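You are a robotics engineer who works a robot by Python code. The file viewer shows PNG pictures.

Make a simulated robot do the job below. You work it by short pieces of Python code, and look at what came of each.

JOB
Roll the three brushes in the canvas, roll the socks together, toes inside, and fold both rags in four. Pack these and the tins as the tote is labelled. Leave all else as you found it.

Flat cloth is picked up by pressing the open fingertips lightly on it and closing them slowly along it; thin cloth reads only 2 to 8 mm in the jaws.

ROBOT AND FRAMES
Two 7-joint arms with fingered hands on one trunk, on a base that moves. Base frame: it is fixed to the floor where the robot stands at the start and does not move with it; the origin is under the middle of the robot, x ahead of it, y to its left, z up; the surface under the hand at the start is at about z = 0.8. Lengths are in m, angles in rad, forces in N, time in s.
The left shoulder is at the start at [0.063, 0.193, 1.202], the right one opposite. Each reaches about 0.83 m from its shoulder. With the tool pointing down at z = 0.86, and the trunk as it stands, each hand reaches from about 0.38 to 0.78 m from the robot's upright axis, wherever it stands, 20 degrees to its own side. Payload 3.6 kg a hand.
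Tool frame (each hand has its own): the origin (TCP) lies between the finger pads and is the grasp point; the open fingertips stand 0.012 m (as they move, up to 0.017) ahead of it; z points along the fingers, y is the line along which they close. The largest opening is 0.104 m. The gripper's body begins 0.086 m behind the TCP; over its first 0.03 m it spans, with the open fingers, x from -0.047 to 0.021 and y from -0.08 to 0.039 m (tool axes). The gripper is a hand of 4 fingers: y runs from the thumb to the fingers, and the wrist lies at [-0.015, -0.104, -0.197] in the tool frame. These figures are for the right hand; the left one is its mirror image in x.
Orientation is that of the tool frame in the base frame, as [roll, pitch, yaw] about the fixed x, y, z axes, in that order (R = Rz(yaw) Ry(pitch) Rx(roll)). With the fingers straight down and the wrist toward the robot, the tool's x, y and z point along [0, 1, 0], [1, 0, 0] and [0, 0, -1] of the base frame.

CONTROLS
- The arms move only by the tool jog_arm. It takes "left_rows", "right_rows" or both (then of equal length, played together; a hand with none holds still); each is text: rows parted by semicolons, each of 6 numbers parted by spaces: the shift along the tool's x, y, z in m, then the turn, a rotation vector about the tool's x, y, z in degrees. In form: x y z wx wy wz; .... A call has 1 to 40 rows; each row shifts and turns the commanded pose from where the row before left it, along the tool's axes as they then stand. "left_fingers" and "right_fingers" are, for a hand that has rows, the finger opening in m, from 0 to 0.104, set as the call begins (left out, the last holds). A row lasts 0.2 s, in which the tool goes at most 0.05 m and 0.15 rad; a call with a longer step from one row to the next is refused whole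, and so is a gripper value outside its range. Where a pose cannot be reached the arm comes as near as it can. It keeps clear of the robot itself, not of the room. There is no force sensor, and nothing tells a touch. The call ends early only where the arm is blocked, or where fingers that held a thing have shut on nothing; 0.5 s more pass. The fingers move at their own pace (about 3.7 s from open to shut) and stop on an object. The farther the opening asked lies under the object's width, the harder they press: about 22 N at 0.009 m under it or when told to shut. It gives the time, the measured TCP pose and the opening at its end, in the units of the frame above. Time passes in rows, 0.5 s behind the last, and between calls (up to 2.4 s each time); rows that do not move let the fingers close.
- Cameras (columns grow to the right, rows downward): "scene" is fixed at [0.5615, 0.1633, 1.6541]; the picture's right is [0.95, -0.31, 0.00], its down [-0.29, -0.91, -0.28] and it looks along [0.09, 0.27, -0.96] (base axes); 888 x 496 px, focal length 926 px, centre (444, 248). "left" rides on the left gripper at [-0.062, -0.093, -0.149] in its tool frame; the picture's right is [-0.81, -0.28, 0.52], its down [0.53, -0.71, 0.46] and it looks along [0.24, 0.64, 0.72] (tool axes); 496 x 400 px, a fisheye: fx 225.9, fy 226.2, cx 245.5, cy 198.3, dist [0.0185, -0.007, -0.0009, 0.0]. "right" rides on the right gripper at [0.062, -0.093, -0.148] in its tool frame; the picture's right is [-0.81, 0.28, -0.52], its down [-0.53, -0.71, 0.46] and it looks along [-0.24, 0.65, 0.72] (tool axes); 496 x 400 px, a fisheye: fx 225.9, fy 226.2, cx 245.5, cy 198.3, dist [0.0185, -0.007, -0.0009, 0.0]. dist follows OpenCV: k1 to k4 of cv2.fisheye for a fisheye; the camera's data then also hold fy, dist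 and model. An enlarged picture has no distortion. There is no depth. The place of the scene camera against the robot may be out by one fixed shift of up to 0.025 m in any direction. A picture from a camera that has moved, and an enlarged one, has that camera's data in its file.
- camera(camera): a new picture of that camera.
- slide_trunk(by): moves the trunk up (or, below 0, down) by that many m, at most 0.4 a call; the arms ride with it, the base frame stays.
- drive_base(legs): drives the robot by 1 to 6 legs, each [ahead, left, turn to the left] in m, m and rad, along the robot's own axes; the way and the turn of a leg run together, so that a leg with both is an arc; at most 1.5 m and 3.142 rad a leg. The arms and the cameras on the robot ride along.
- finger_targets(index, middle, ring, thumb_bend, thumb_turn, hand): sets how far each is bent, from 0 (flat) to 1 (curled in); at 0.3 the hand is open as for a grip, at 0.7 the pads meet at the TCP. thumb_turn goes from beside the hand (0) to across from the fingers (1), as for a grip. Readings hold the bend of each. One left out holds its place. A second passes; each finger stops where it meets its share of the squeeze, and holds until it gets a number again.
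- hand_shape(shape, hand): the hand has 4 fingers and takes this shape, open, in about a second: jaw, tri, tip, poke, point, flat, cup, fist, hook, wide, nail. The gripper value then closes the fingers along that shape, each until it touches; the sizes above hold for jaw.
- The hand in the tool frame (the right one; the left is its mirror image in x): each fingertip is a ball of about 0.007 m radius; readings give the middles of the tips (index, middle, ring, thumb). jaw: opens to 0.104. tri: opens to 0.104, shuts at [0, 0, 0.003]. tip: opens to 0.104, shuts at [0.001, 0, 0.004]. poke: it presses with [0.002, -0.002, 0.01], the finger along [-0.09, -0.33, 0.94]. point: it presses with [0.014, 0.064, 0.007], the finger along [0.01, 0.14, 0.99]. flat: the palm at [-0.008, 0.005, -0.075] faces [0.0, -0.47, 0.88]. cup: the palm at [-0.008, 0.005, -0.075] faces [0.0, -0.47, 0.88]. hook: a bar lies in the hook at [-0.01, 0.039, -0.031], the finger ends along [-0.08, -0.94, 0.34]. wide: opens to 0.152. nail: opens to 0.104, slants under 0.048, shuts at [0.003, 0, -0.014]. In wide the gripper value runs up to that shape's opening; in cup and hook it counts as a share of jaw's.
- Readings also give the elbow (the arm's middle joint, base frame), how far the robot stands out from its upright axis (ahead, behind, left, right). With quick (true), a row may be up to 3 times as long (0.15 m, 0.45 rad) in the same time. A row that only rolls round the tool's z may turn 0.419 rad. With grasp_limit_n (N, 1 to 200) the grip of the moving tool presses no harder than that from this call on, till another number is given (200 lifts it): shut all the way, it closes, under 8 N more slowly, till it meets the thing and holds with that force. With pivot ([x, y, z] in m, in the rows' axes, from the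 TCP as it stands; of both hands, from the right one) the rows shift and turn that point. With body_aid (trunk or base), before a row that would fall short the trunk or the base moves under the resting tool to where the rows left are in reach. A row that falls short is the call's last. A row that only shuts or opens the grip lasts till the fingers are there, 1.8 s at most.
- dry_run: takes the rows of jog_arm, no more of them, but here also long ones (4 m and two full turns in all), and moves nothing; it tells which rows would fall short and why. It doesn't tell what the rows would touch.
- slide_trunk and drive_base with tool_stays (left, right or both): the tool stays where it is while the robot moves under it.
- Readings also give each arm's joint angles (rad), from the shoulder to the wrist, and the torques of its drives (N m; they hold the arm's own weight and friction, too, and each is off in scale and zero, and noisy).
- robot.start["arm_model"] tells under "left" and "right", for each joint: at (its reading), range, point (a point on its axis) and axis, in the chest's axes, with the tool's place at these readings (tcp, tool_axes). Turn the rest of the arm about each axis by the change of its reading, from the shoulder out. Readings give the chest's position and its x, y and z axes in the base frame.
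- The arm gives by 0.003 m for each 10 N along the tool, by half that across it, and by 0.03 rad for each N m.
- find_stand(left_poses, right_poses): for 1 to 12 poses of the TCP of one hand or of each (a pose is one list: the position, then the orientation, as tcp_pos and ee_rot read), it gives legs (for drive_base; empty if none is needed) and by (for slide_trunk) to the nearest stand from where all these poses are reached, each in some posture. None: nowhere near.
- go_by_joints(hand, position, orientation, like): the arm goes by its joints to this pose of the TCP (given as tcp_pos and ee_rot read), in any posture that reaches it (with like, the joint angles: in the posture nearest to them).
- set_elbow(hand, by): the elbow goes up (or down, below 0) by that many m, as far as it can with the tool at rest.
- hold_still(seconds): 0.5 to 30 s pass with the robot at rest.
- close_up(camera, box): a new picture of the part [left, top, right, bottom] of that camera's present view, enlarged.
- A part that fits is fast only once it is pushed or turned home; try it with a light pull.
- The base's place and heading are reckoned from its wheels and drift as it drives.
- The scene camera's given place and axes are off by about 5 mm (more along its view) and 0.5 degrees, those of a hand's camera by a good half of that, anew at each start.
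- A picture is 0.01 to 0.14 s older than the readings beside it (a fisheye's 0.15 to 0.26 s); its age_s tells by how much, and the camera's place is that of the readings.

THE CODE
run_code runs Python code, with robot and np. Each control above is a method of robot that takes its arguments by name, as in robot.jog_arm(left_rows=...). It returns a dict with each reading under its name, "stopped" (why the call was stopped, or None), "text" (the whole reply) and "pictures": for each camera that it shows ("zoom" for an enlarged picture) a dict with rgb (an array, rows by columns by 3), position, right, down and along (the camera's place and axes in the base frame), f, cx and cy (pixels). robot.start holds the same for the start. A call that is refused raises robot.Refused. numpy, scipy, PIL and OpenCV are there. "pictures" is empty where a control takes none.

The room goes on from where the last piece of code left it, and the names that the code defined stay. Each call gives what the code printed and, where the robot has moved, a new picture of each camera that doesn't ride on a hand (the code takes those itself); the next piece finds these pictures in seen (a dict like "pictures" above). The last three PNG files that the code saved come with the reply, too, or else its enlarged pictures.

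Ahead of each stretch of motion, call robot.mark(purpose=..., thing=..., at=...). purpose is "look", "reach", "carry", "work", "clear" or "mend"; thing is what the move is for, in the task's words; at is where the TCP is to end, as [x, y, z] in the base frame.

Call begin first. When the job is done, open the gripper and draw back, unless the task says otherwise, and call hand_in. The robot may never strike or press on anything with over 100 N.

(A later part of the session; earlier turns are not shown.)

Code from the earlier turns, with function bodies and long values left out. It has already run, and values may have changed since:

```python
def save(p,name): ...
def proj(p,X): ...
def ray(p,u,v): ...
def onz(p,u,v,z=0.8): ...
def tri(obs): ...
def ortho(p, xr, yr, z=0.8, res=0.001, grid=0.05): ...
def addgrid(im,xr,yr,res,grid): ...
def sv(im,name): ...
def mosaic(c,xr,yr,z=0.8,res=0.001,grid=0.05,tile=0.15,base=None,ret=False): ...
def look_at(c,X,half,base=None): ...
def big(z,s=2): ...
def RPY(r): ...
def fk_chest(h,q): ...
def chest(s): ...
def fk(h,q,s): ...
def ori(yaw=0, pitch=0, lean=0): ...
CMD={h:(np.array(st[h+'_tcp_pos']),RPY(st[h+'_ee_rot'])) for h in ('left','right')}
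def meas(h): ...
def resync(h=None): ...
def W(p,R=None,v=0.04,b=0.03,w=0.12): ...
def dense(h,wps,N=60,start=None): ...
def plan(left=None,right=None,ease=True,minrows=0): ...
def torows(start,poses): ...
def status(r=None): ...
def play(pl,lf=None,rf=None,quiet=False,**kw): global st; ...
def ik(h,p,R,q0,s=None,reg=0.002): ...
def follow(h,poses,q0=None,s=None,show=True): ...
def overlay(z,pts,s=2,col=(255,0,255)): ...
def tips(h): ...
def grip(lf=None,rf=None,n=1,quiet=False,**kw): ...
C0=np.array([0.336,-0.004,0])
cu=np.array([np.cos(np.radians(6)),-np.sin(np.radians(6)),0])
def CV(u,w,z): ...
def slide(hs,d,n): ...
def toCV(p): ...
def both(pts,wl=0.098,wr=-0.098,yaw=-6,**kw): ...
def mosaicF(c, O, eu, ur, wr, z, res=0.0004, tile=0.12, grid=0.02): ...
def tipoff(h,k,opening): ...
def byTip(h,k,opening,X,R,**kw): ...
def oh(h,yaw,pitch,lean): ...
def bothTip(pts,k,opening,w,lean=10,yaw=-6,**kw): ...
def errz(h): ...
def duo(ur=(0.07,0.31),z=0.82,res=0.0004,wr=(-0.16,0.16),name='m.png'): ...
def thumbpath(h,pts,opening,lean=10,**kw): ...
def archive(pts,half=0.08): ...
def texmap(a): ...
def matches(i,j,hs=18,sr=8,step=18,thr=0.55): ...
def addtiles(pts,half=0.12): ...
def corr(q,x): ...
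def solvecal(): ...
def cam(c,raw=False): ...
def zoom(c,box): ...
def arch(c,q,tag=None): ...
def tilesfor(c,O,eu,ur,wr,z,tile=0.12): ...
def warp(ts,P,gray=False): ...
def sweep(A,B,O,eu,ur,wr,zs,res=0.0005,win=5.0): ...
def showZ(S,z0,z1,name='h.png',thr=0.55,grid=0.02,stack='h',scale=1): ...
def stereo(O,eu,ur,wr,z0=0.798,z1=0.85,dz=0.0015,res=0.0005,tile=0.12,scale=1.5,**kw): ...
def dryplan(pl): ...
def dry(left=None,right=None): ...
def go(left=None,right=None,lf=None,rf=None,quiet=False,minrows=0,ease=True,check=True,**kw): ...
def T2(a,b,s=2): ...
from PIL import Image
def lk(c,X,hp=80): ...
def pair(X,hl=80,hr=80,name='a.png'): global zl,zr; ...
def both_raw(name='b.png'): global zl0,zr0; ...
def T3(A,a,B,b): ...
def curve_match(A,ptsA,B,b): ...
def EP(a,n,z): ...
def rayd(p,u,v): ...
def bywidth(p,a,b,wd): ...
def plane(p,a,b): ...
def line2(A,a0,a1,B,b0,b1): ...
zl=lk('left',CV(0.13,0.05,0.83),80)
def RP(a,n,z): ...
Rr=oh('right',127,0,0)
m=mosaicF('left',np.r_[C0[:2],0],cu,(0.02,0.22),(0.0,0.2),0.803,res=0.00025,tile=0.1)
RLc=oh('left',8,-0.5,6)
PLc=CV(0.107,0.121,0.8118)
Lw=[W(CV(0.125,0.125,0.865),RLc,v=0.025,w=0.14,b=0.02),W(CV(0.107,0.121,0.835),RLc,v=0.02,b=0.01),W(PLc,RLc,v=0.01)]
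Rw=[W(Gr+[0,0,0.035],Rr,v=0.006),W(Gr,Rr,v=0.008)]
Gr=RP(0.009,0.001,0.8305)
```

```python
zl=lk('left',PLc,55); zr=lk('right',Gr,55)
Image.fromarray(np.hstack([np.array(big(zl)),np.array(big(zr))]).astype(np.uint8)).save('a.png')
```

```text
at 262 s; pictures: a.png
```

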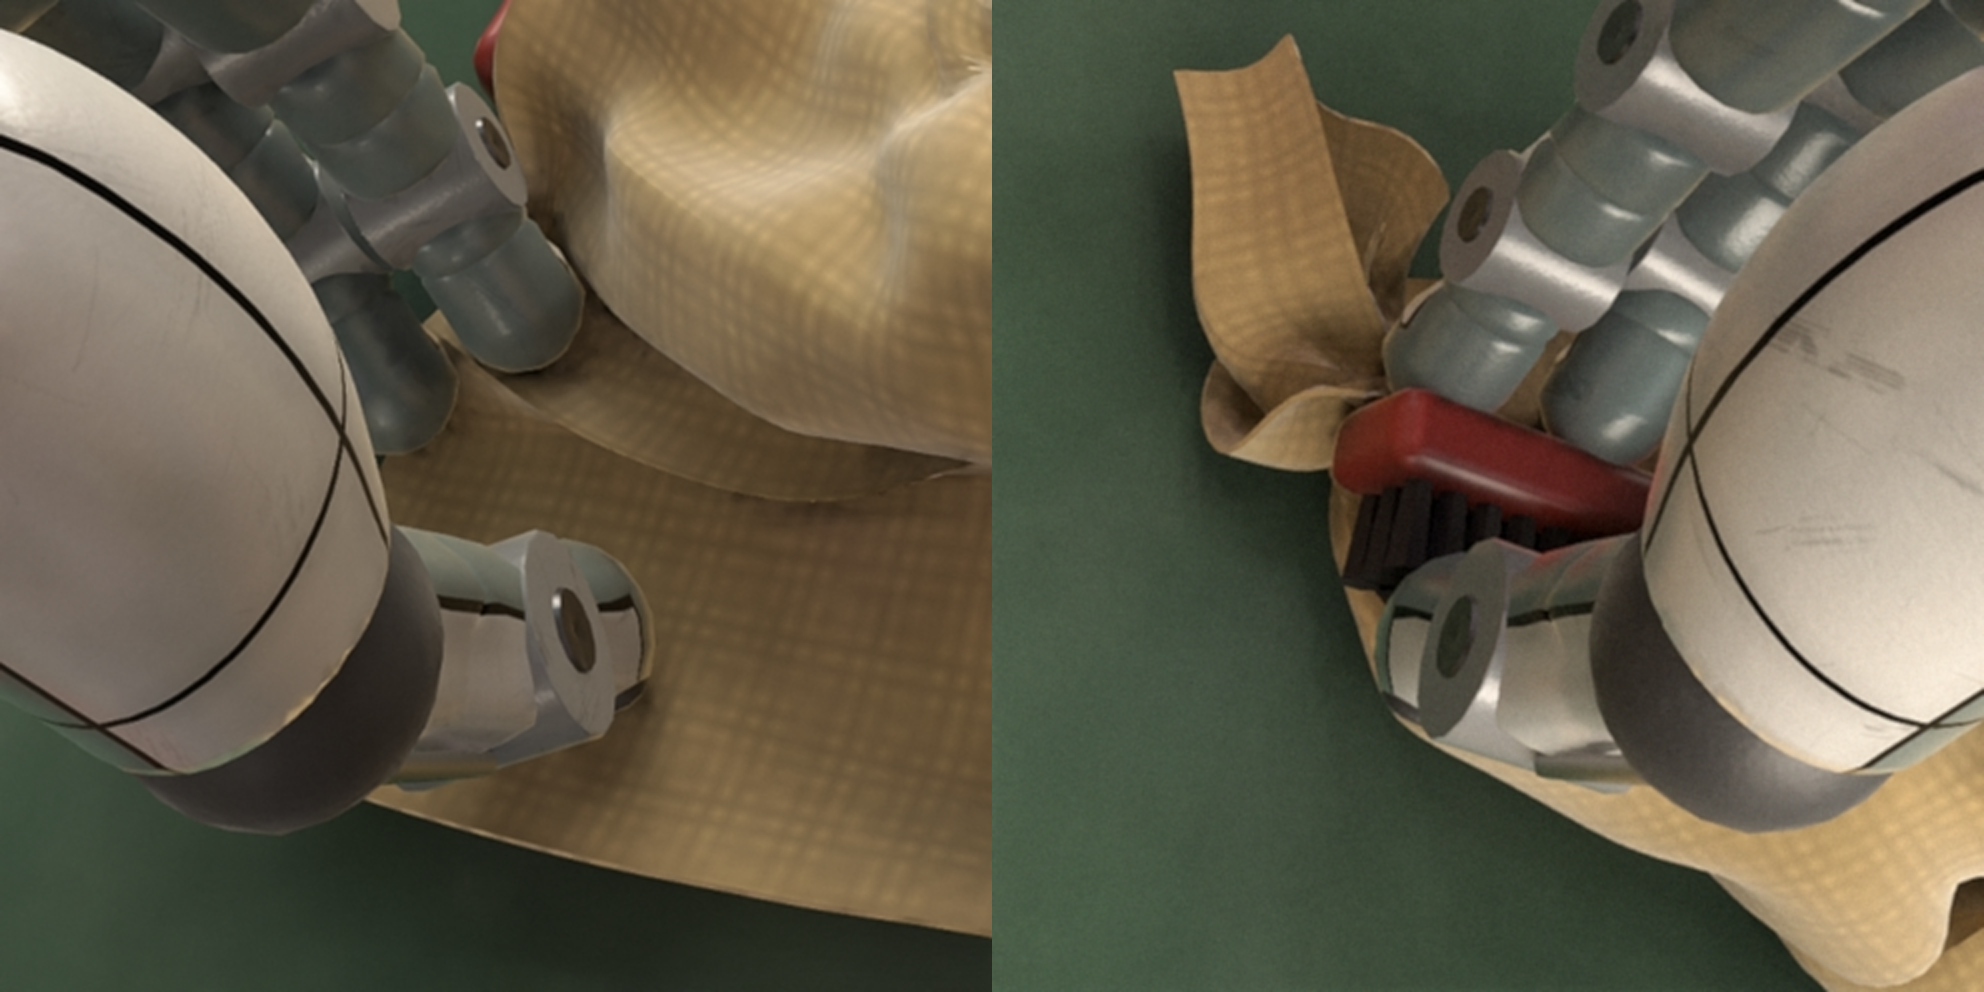

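```python
RLc=oh('left',8,5,4)
PLc=CV(0.107,0.121,0.8115)
go(left=[W(PLc,RLc,v=0.002,w=0.04)],quiet=True)
status()
try: grip(lf=0.0,n=2,grasp_limit_n=12)
except RuntimeError as e: pass
zl=lk('left',PLc,55); sv(big(zl),'a.png')
```

```text
left: p=[0.4556 0.1049 0.8144] err=[ 0.5 -0.3  2.9]mm 0.3deg open=0.021 q=[ 0.78  0.61 -0.88  2.12  0.04 -1.44  1.16]
right: p=[ 0.4081 -0.0222  0.828 ] err=[-0.2 -0.1  0. ]mm 0.0deg open=0.0126 q=[ 1.55  0.54 -1.48  1.57  1.82 -1.21 -1.34]
t 262.9 stopped None chest [0.0437, -0.0001, 1.2113] base [-0.0002, 0.001, 0.001]
left: p=[0.4554 0.1047 0.8122] err=[ 0.3 -0.5  0.7]mm 0.3deg open=0.0 q=[ 0.78  0.61 -0.88  2.11  0.03 -1.43  1.17]
right: p=[ 0.4083 -0.0221  0.8282] err=[0.  0.  0.2]mm 0.0deg open=0.0126 q=[ 1.55  0.54 -1.48  1.57  1.82 -1.21 -1.34]
t 264.6 stopped None chest [0.044, -0.0001, 1.2112] base [-0.0002, 0.001, 0.001]
at 265 s; pictures: scene, a.png
```

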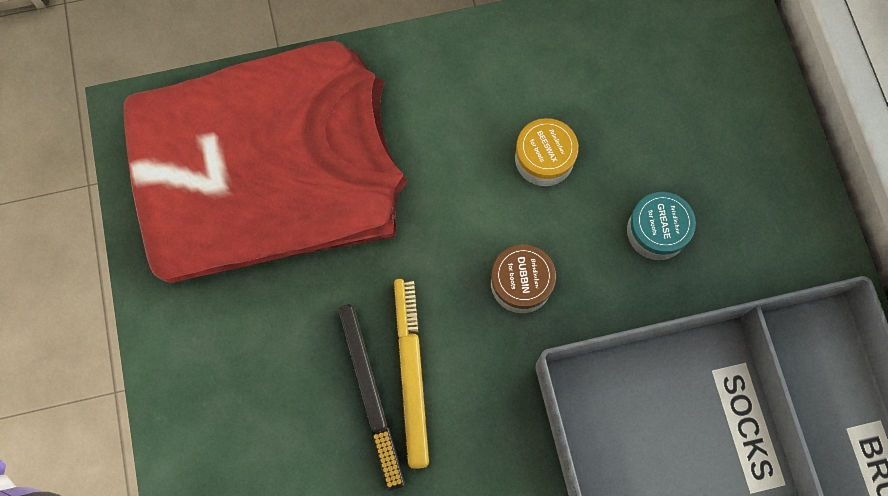

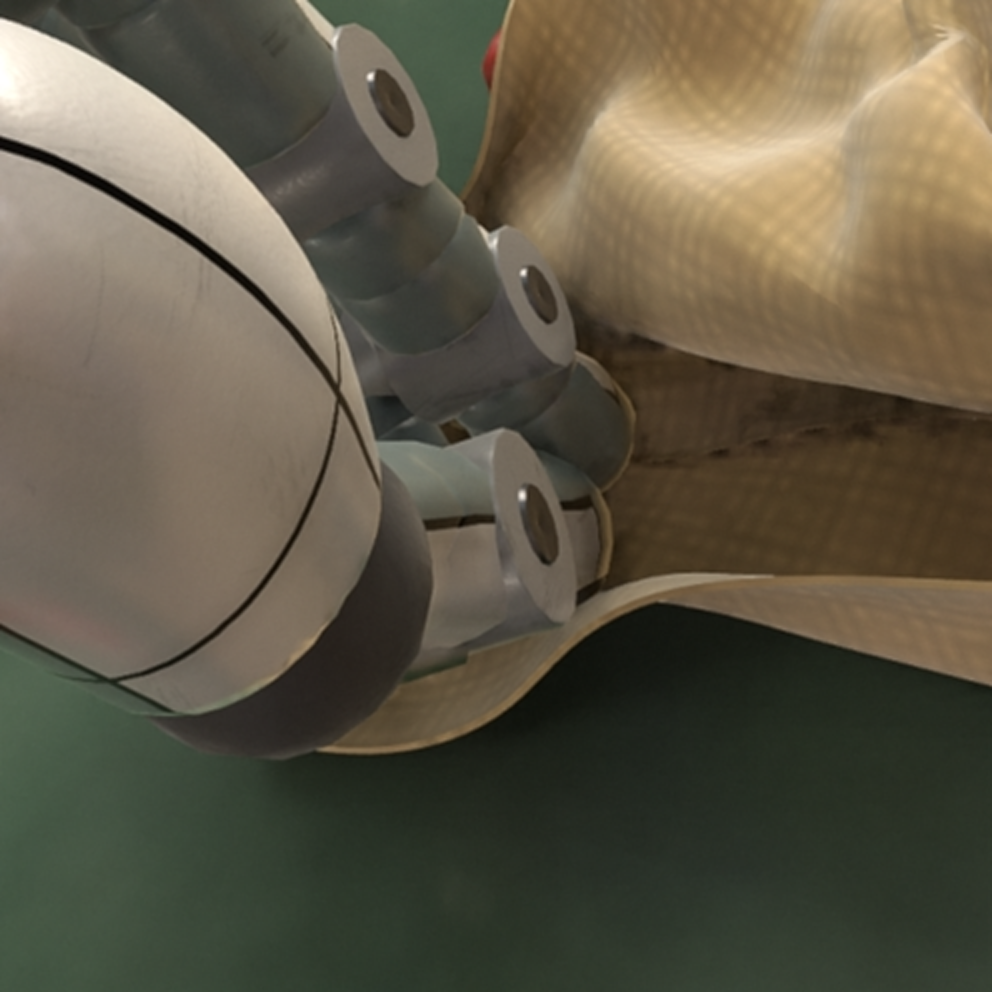

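```python
robot.mark(purpose='mend',thing='red brush',at=[0.38,-0.17,0.85])
pR=CMD['right'][0].copy()
Rr2=oh('right',135,0,0)
go(right=[W(pR+[-0.030,-0.042,0.008],Rr2,v=0.01)])
both_raw()
zr=lk('right',CV(0.08,0.0,0.82),90); sv(big(zr),'a.png')
```

```text
STOPPED stopped in row 7 (right hand): the held thing left the tool; the commanded pose is now the measured one
left: p=[0.4555 0.1048 0.8121] err=[ 0.4 -0.4  0.6]mm 0.2deg open=0.0 q=[ 0.78  0.61 -0.88  2.11  0.03 -1.43  1.17]
right: p=[ 0.3779 -0.0639  0.836 ] err=[-0.4  0.2  0. ]mm 0.0deg open=0.0 q=[ 1.54  0.66 -1.48  1.7   1.83 -1.29 -1.44]
t 266.7 stopped stopped in row 7 (right hand): the held thing left the tool; the commanded pose is now the measured one chest [0.0441, -0.0002, 1.2113] base [-0.0002, 0.001, 0.001]
Traceback (most recent call last):
  File "code122", line 4, in <module>
    go(right=[W(pR+[-0.030,-0.042,0.008],Rr2,v=0.01)])
    ~~^^^^^^^^^^^^^^^^^^^^^^^^^^^^^^^^^^^^^^^^^^^^^^^^
  File "code71", line 12, in go
    return play(pl,lf,rf,quiet,**kw)
  File "code7", line 73, in play
    print('STOPPED',r['stopped']); status(); resync(); raise RuntimeError('stopped')
                                                       ^^^^^^^^^^^^^^^^^^^^^^^^^^^^^
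RuntimeError: stopped
at 267 s; pictures: scene
```

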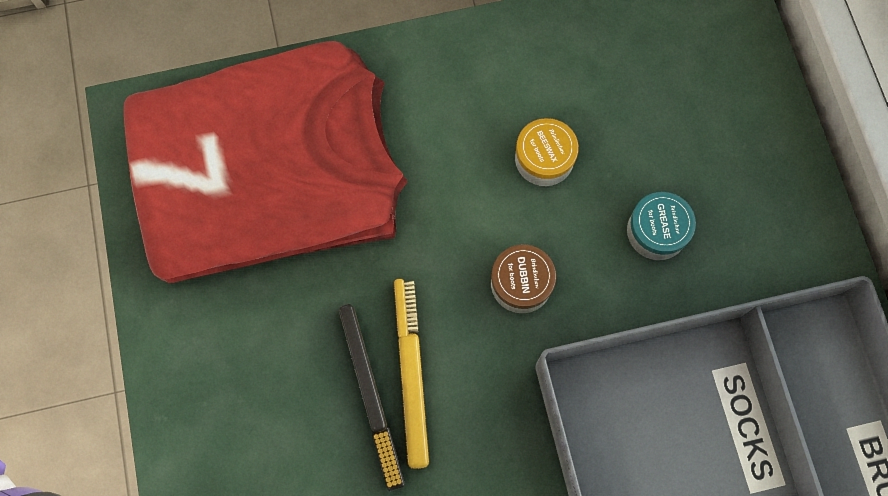

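```python
both_raw()
pair(CV(0.08,0.01,0.82),95,95)
```

```text
right pic starts at col 992 (992, 992, 3) (992, 992, 3)
at 267 s; pictures: b.png, a.png
```

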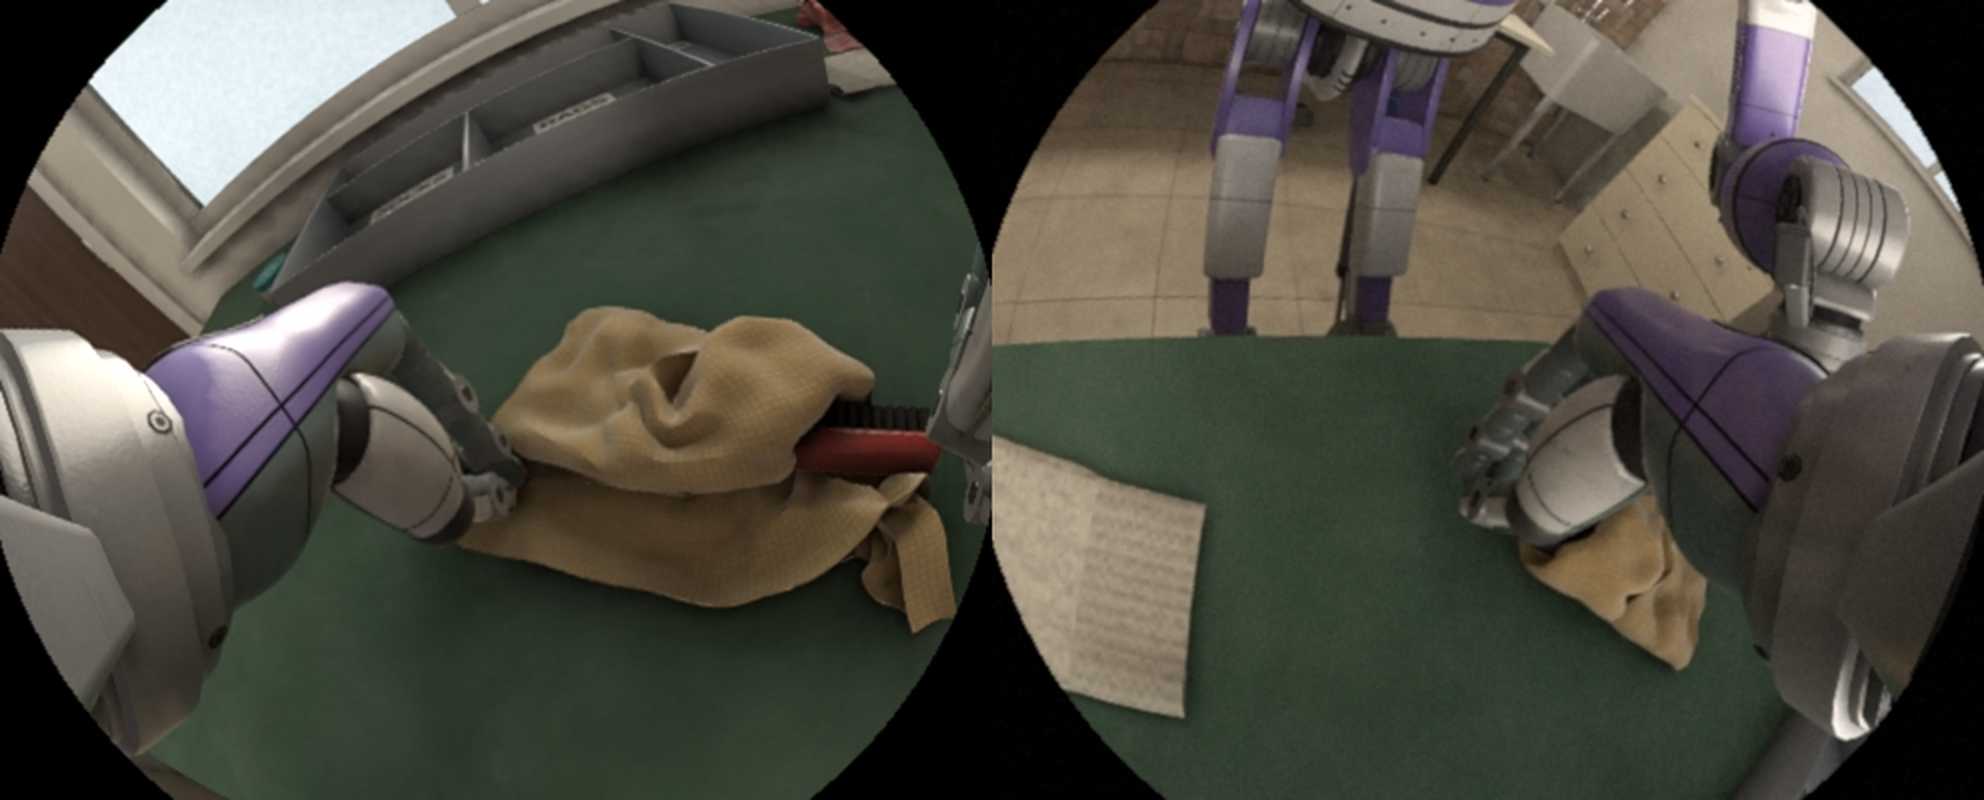

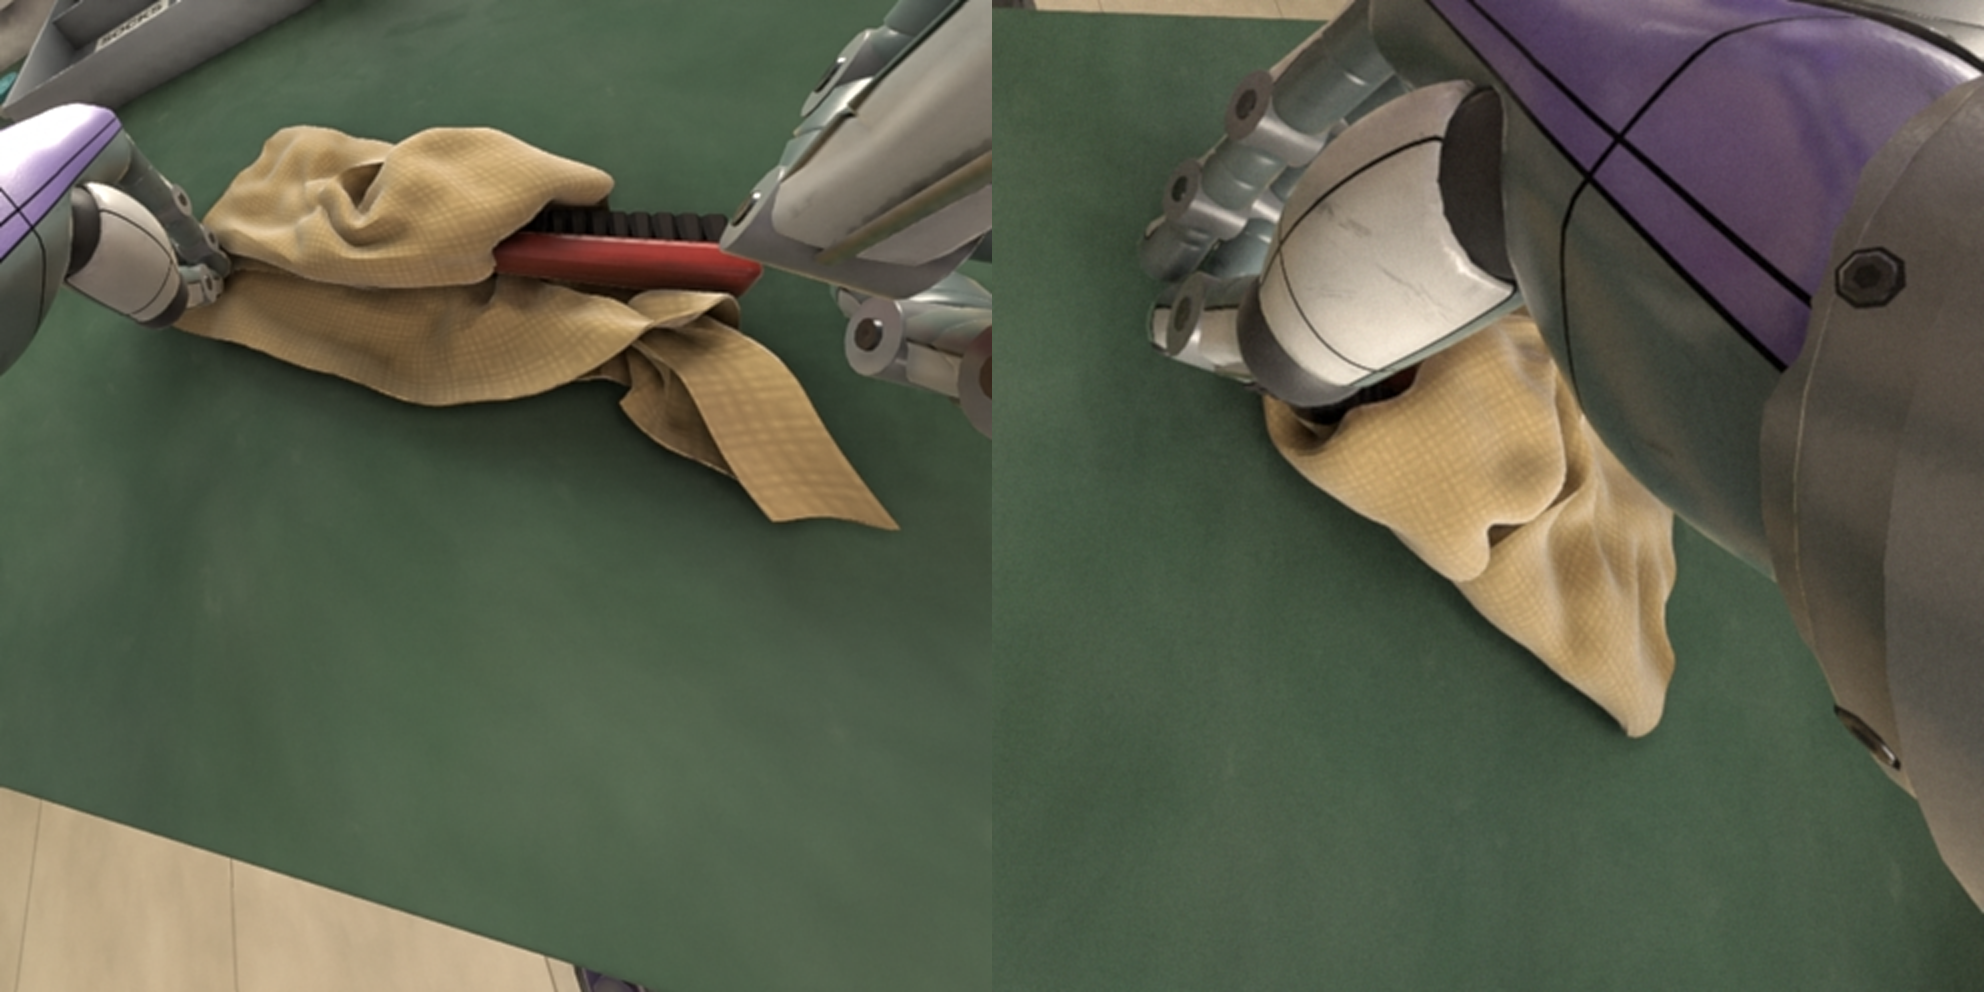

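```python
for zz in [0.82,0.826,0.832]:
    print(zz,'ridge tip',np.round(toCV(onz(zl,745/2,258/2,zz)),4),'ridge neck',np.round(toCV(onz(zl,520/2,243/2,zz)),4),'low tip',np.round(toCV(onz(zl,742/2,292/2,zz)),4),'bristle',np.round(toCV(onz(zl,715/2,215/2,zz)),4))
print(T3(zl,(612,182),zr,(283,425)))
print(T3(zl,(540,207),zr,(350,412)))
Rr=oh('right',133,0,0)
go(right=[W(CV(0.046,-0.038,0.866),Rr,v=0.012)],rf=0.04,minrows=6)
pair(CV(0.07,-0.01,0.825),70,60)
```

```text
0.82 ridge tip [ 0.0635 -0.038   0.82  ] ridge neck [0.0809 0.0014 0.82  ] low tip [ 0.0557 -0.0322  0.82  ] bristle [ 0.076  -0.0408  0.82  ]
0.826 ridge tip [ 0.0615 -0.0344  0.826 ] ridge neck [0.0782 0.0033 0.826 ] low tip [ 0.0541 -0.0288  0.826 ] bristle [ 0.0735 -0.037   0.826 ]
0.832 ridge tip [ 0.0595 -0.0308  0.832 ] ridge neck [0.0755 0.0051 0.832 ] low tip [ 0.0524 -0.0255  0.832 ] bristle [ 0.071  -0.0333  0.832 ]
(array([ 0.087 , -0.0299,  0.8205]), array([0.006, 0.006]))
(array([ 0.087 , -0.0096,  0.821 ]), array([0.0037, 0.0037]))
left: p=[0.4554 0.1048 0.8123] err=[-0.1  0.   0.2]mm 0.0deg open=0.0 q=[ 0.78  0.61 -0.88  2.11  0.03 -1.44  1.17]
right: p=[ 0.3781 -0.0463  0.8664] err=[0.3 0.3 0.4]mm 0.2deg open=0.0397 q=[ 1.58  0.64 -1.45  1.75  1.84 -1.3  -1.33]
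t 268.4 stopped None chest [0.0442, -0.0, 1.2113] base [-0.0002, 0.001, 0.001]
right pic starts at col 992 (992, 992, 3) (992, 992, 3)
at 269 s; pictures: scene, a.png
```

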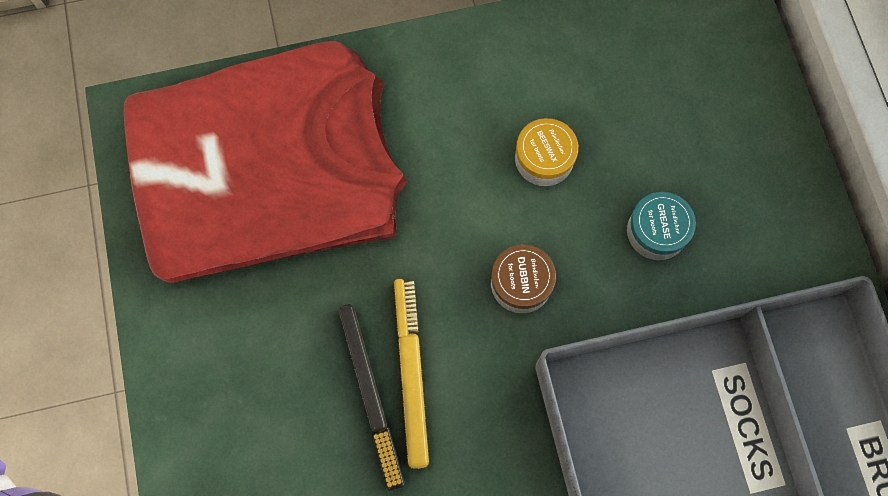

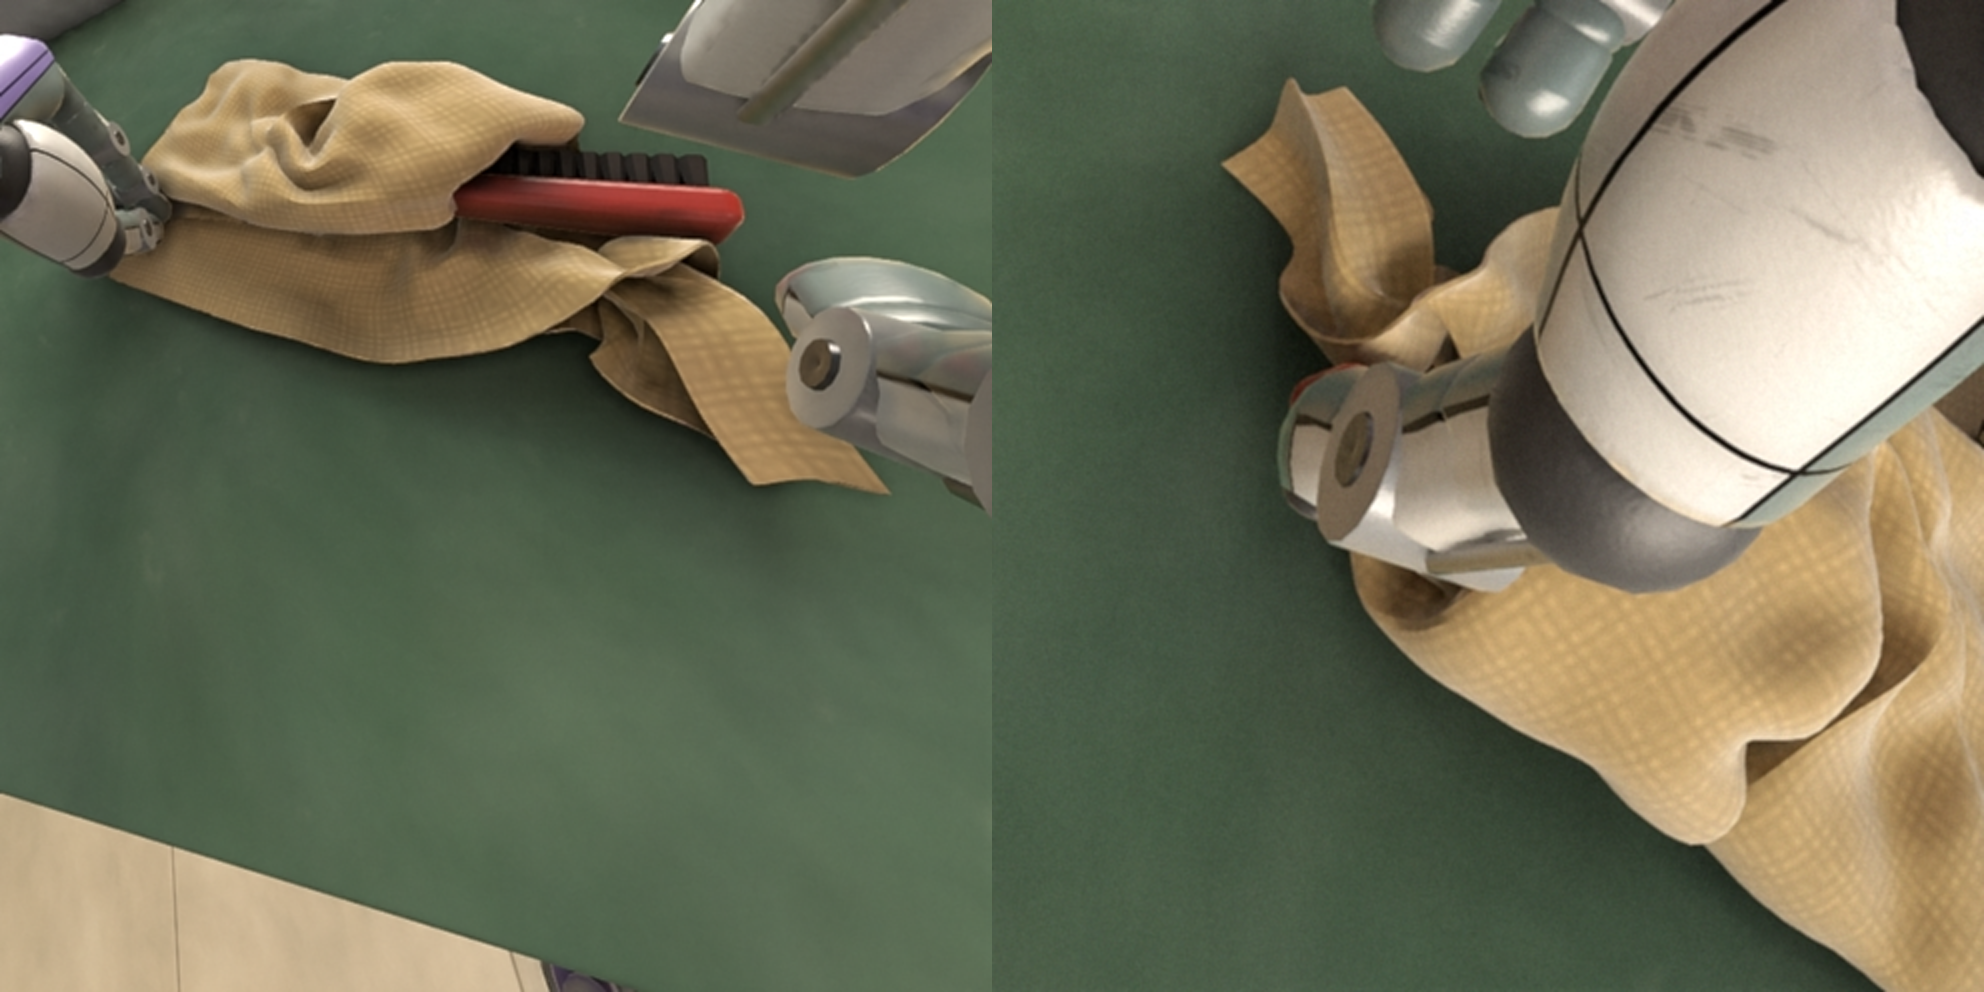

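```python
print(T3(zl,(738,200),zr,(303,395)))
print(T3(zl,(889,493),zr,(230,162)))
print(T3(zl,(755,485),zr,(298,78)))
print(T3(zl,(583,120),zr,(375,600)))
print(T3(zl,(610,242),zr,(430,295)))
for zz in [0.812,0.818,0.824]:
    print(zz,'ridge tip',np.round(toCV(onz(zl,722/2,203/2,zz)),4),'ridge neck',np.round(toCV(onz(zl,490/2,186/2,zz)),4),'bristle',np.round(toCV(onz(zl,700/2,156/2,zz)),4))
```

```text
(array([ 0.0592, -0.0366,  0.8263]), array([0.002, 0.002]))
(array([ 0.0152, -0.0277,  0.8074]), array([0.0036, 0.0036]))
(array([ 0.0105, -0.0123,  0.8103]), array([0.0026, 0.0026]))
(array([ 0.0886, -0.0298,  0.8204]), array([0.0044, 0.0044]))
(array([ 0.0526, -0.0122,  0.8283]), array([0.004, 0.004]))
0.812 ridge tip [ 0.0657 -0.042   0.812 ] ridge neck [ 0.0837 -0.0025  0.812 ] bristle [ 0.0786 -0.0466  0.812 ]
0.818 ridge tip [ 0.0638 -0.0385  0.818 ] ridge neck [ 0.081  -0.0006  0.818 ] bristle [ 0.0761 -0.0429  0.818 ]
0.824 ridge tip [ 0.0618 -0.0349  0.824 ] ridge neck [0.0783 0.0014 0.824 ] bristle [ 0.0736 -0.0391  0.824 ]
at 269 s; pictures: none, as the robot has not moved
```

```python
robot.mark(purpose='mend',thing='canvas',at=list(map(float,CV(0.107,0.121,0.86))))
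try: go(left=[W(CV(0.107,0.121,0.852),RLc,v=0.01)],right=[W(CV(0.04,-0.07,0.89),oh('right',120,0,0),v=0.015)])
except RuntimeError: pass
pair(CV(0.10,0.08,0.82),95,95)
```

```text
left: p=[0.4549 0.1049 0.8519] err=[-0.2 -0.3 -0.1]mm 0.2deg open=0.0 q=[ 0.83  0.61 -0.84  2.2   0.09 -1.55  1.13]
right: p=[ 0.3682 -0.0776  0.8902] err=[-0.3  0.2  0.2]mm 0.1deg open=0.0397 q=[ 1.58  0.82 -1.4   1.93  1.82 -1.21 -1.13]
t 270.0 stopped None chest [0.0442, -0.0, 1.2112] base [-0.0002, 0.001, 0.001]
right pic starts at col 992 (992, 992, 3) (992, 992, 3)
at 270 s; pictures: scene, a.png
```

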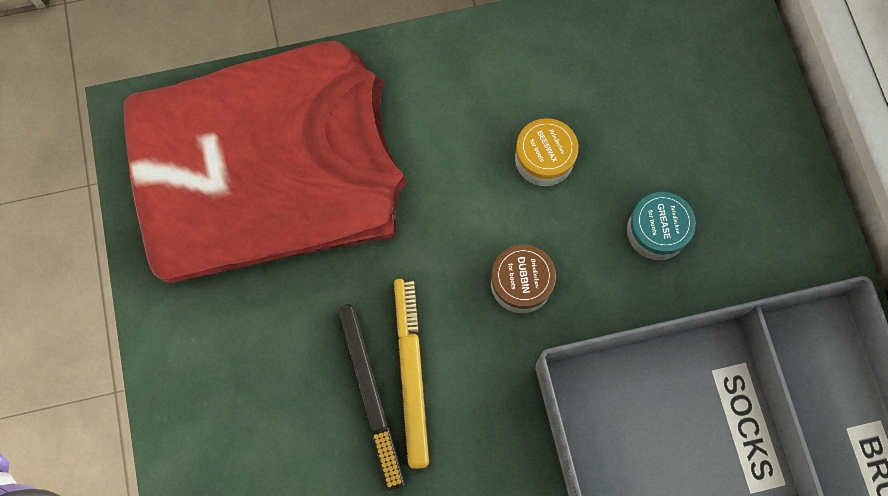

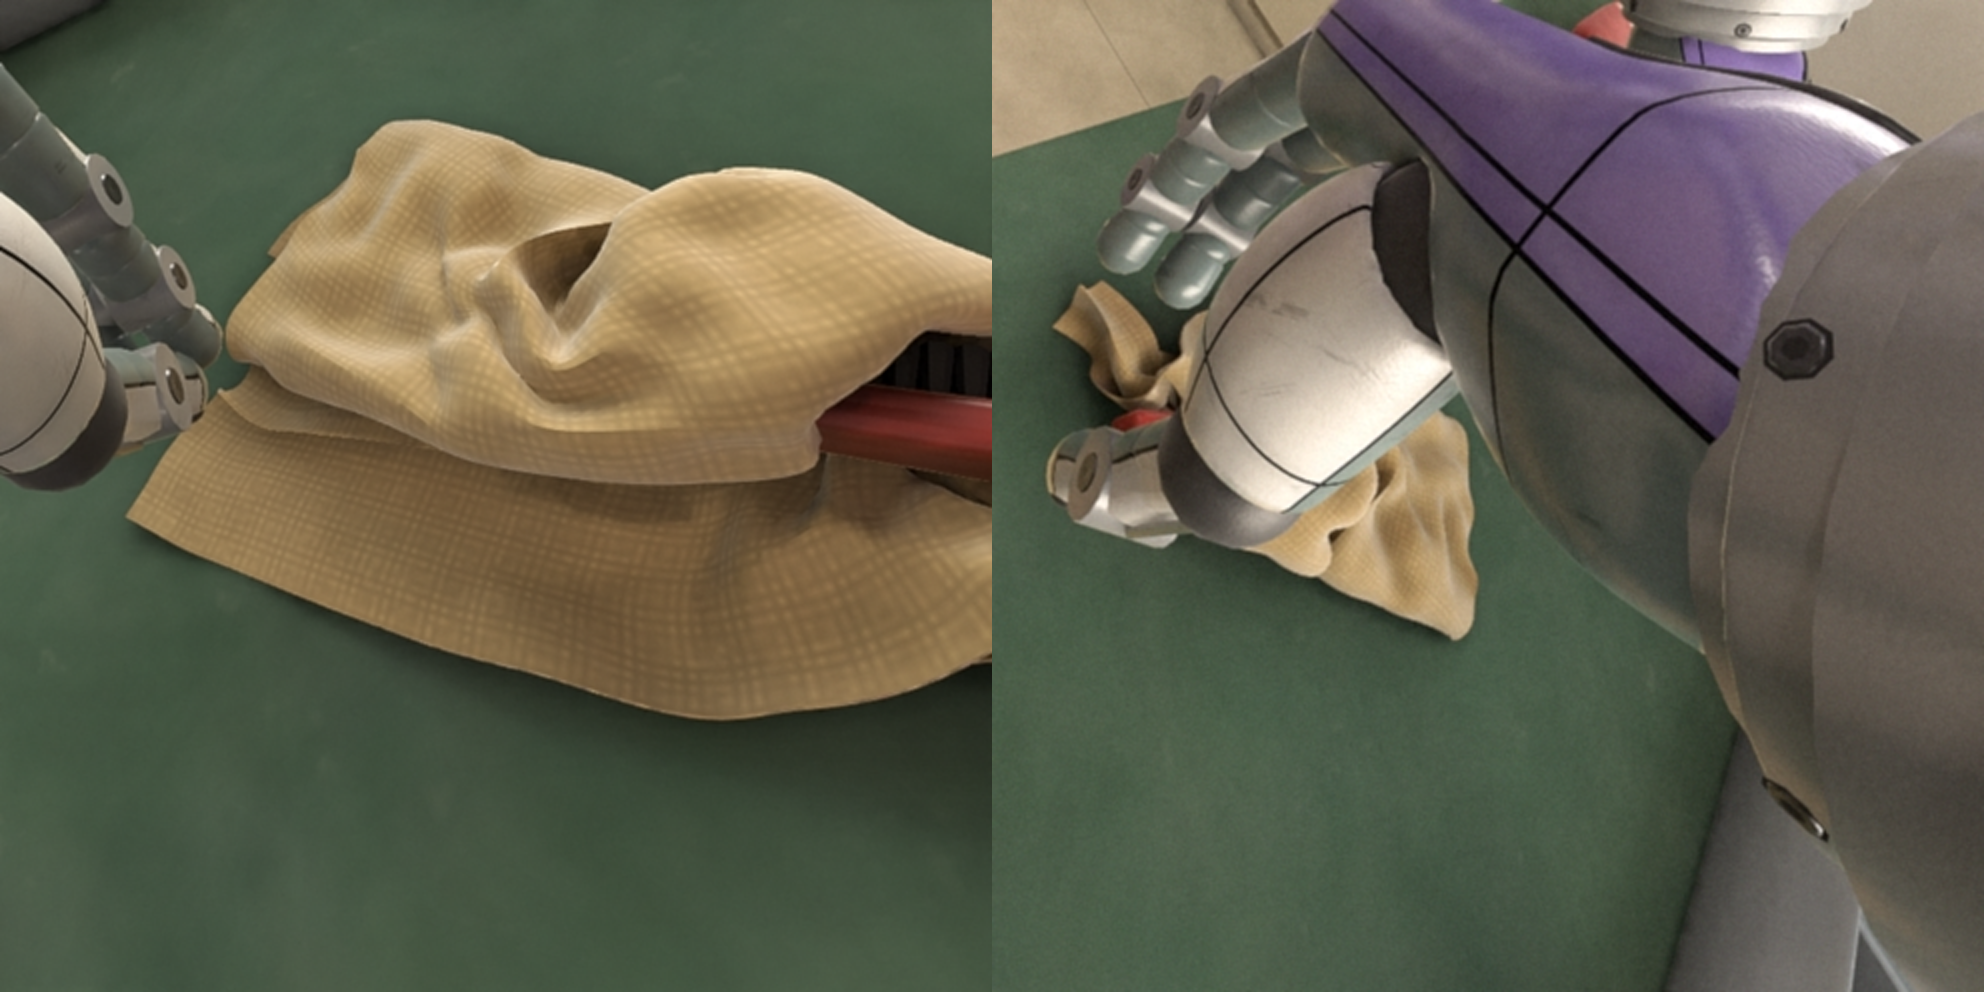

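```python
m=mosaicF('left',np.r_[C0[:2],0],cu,(0.0,0.22),(-0.06,0.18),0.815,res=0.00025,tile=0.08)
sv(m,'m.png')
```

```text
at 270 s; pictures: m.png
```

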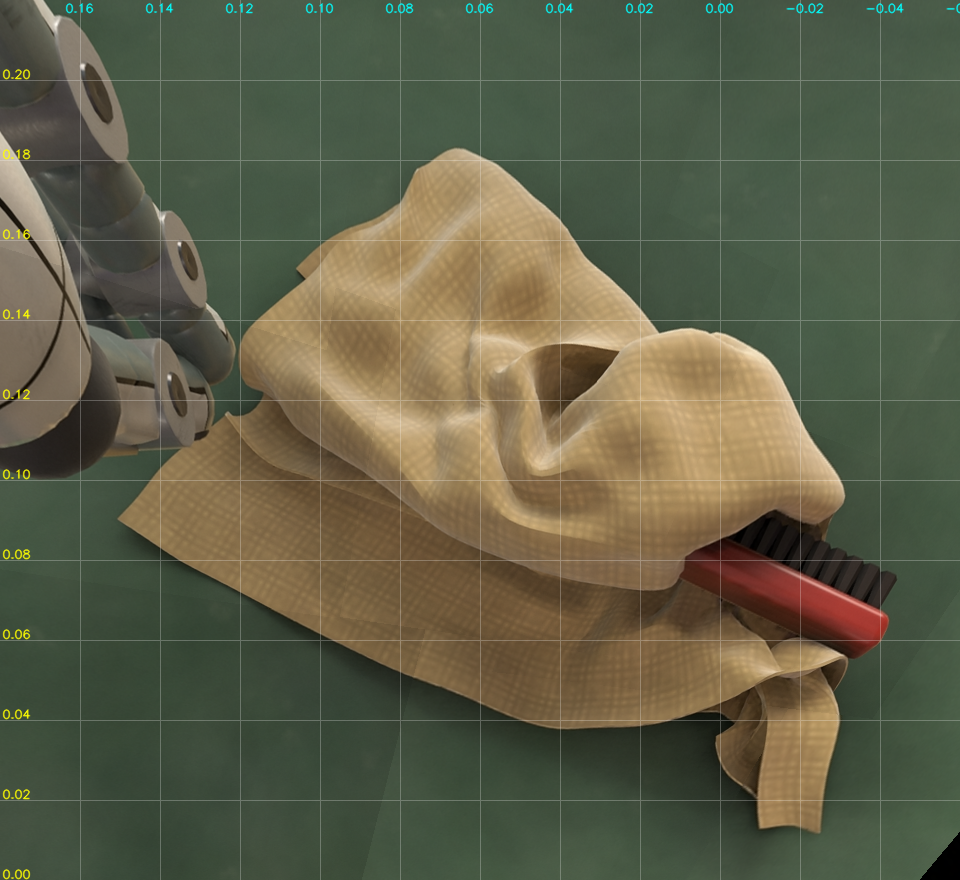

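```python
RLc=oh('left',-48,0,0)
PLc=CV(0.167,0.052,0.8145)
robot.mark(purpose='mend',thing='canvas',at=list(map(float,PLc)))
go(left=[W(CV(0.135,0.09,0.868),oh('left',-20,2,2),v=0.02,w=0.14),W(CV(0.167,0.052,0.85),RLc,v=0.02,w=0.14,b=0.012),W(PLc,RLc,v=0.01)],lf=0.04)
z3=lk('left',PLc,60)
try: grip(lf=0.0,n=2,grasp_limit_n=12)
except RuntimeError: pass
zl=lk('left',PLc,60)
Image.fromarray(np.hstack([np.array(big(z3)),np.array(big(zl))]).astype(np.uint8)).save('a.png')
```

```text
left: p=[0.5083 0.0302 0.8149] err=[ 0.8 -0.1  0.4]mm 0.2deg open=0.0378 q=[ 1.14  0.55 -1.01  1.71  0.81 -1.03  0.09]
right: p=[ 0.3684 -0.0775  0.89  ] err=[-0.1  0.3  0. ]mm 0.2deg open=0.0397 q=[ 1.58  0.82 -1.41  1.93  1.82 -1.21 -1.13]
t 272.6 stopped None chest [0.0443, -0.0, 1.2112] base [-0.0002, 0.001, 0.001]
left: p=[0.5082 0.03   0.8153] err=[ 0.7 -0.3  0.8]mm 0.2deg open=0.0 q=[ 1.14  0.55 -1.01  1.71  0.81 -1.03  0.09]
right: p=[ 0.3682 -0.0775  0.8901] err=[-0.3  0.3  0.1]mm 0.2deg open=0.0397 q=[ 1.58  0.82 -1.41  1.93  1.82 -1.21 -1.13]
t 275.4 stopped None chest [0.0441, -0.0, 1.2112] base [-0.0002, 0.001, 0.001]
at 275 s; pictures: scene, a.png
```

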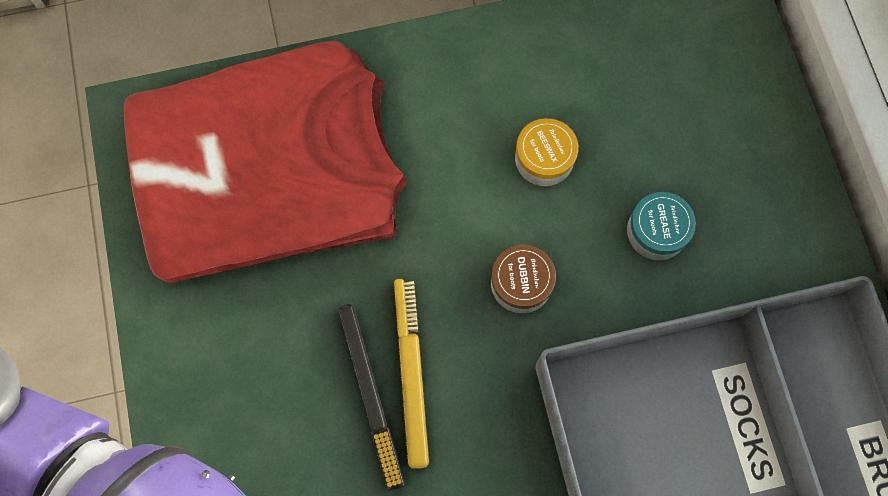

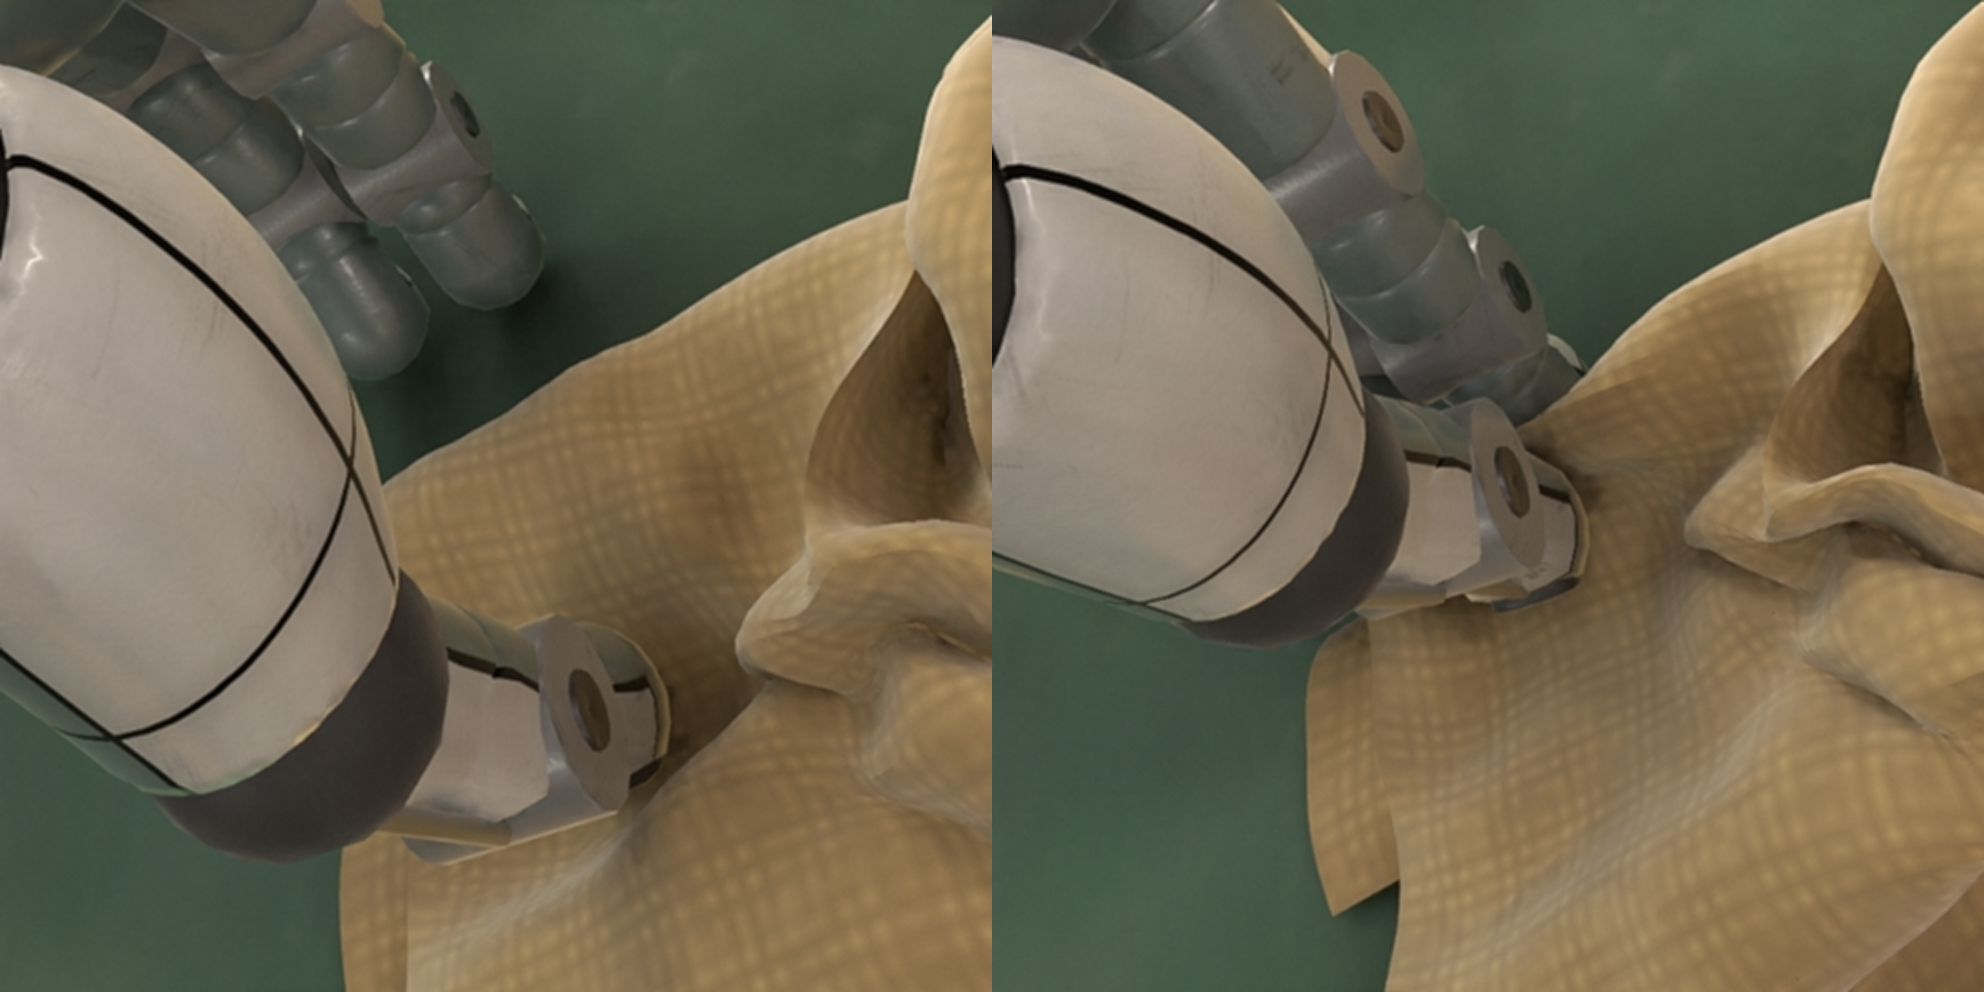

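```python
try: go(left=[W(PLc+[0,0,0.04],RLc,v=0.01)])
except RuntimeError: pass
zl=lk('left',CV(0.13,0.05,0.825),95); sv(big(zl),'a.png')
```

```text
left: p=[0.5076 0.0306 0.8541] err=[ 0.1  0.3 -0.4]mm 0.2deg open=0.0 q=[ 1.21  0.57 -1.    1.79  0.85 -1.11  0.14]
right: p=[ 0.3684 -0.0775  0.8901] err=[-0.1  0.3  0.1]mm 0.2deg open=0.0397 q=[ 1.58  0.82 -1.4   1.93  1.82 -1.21 -1.13]
t 277.1 stopped None chest [0.0444, -0.0, 1.2109] base [-0.0002, 0.001, 0.001]
at 277 s; pictures: scene, a.png
```

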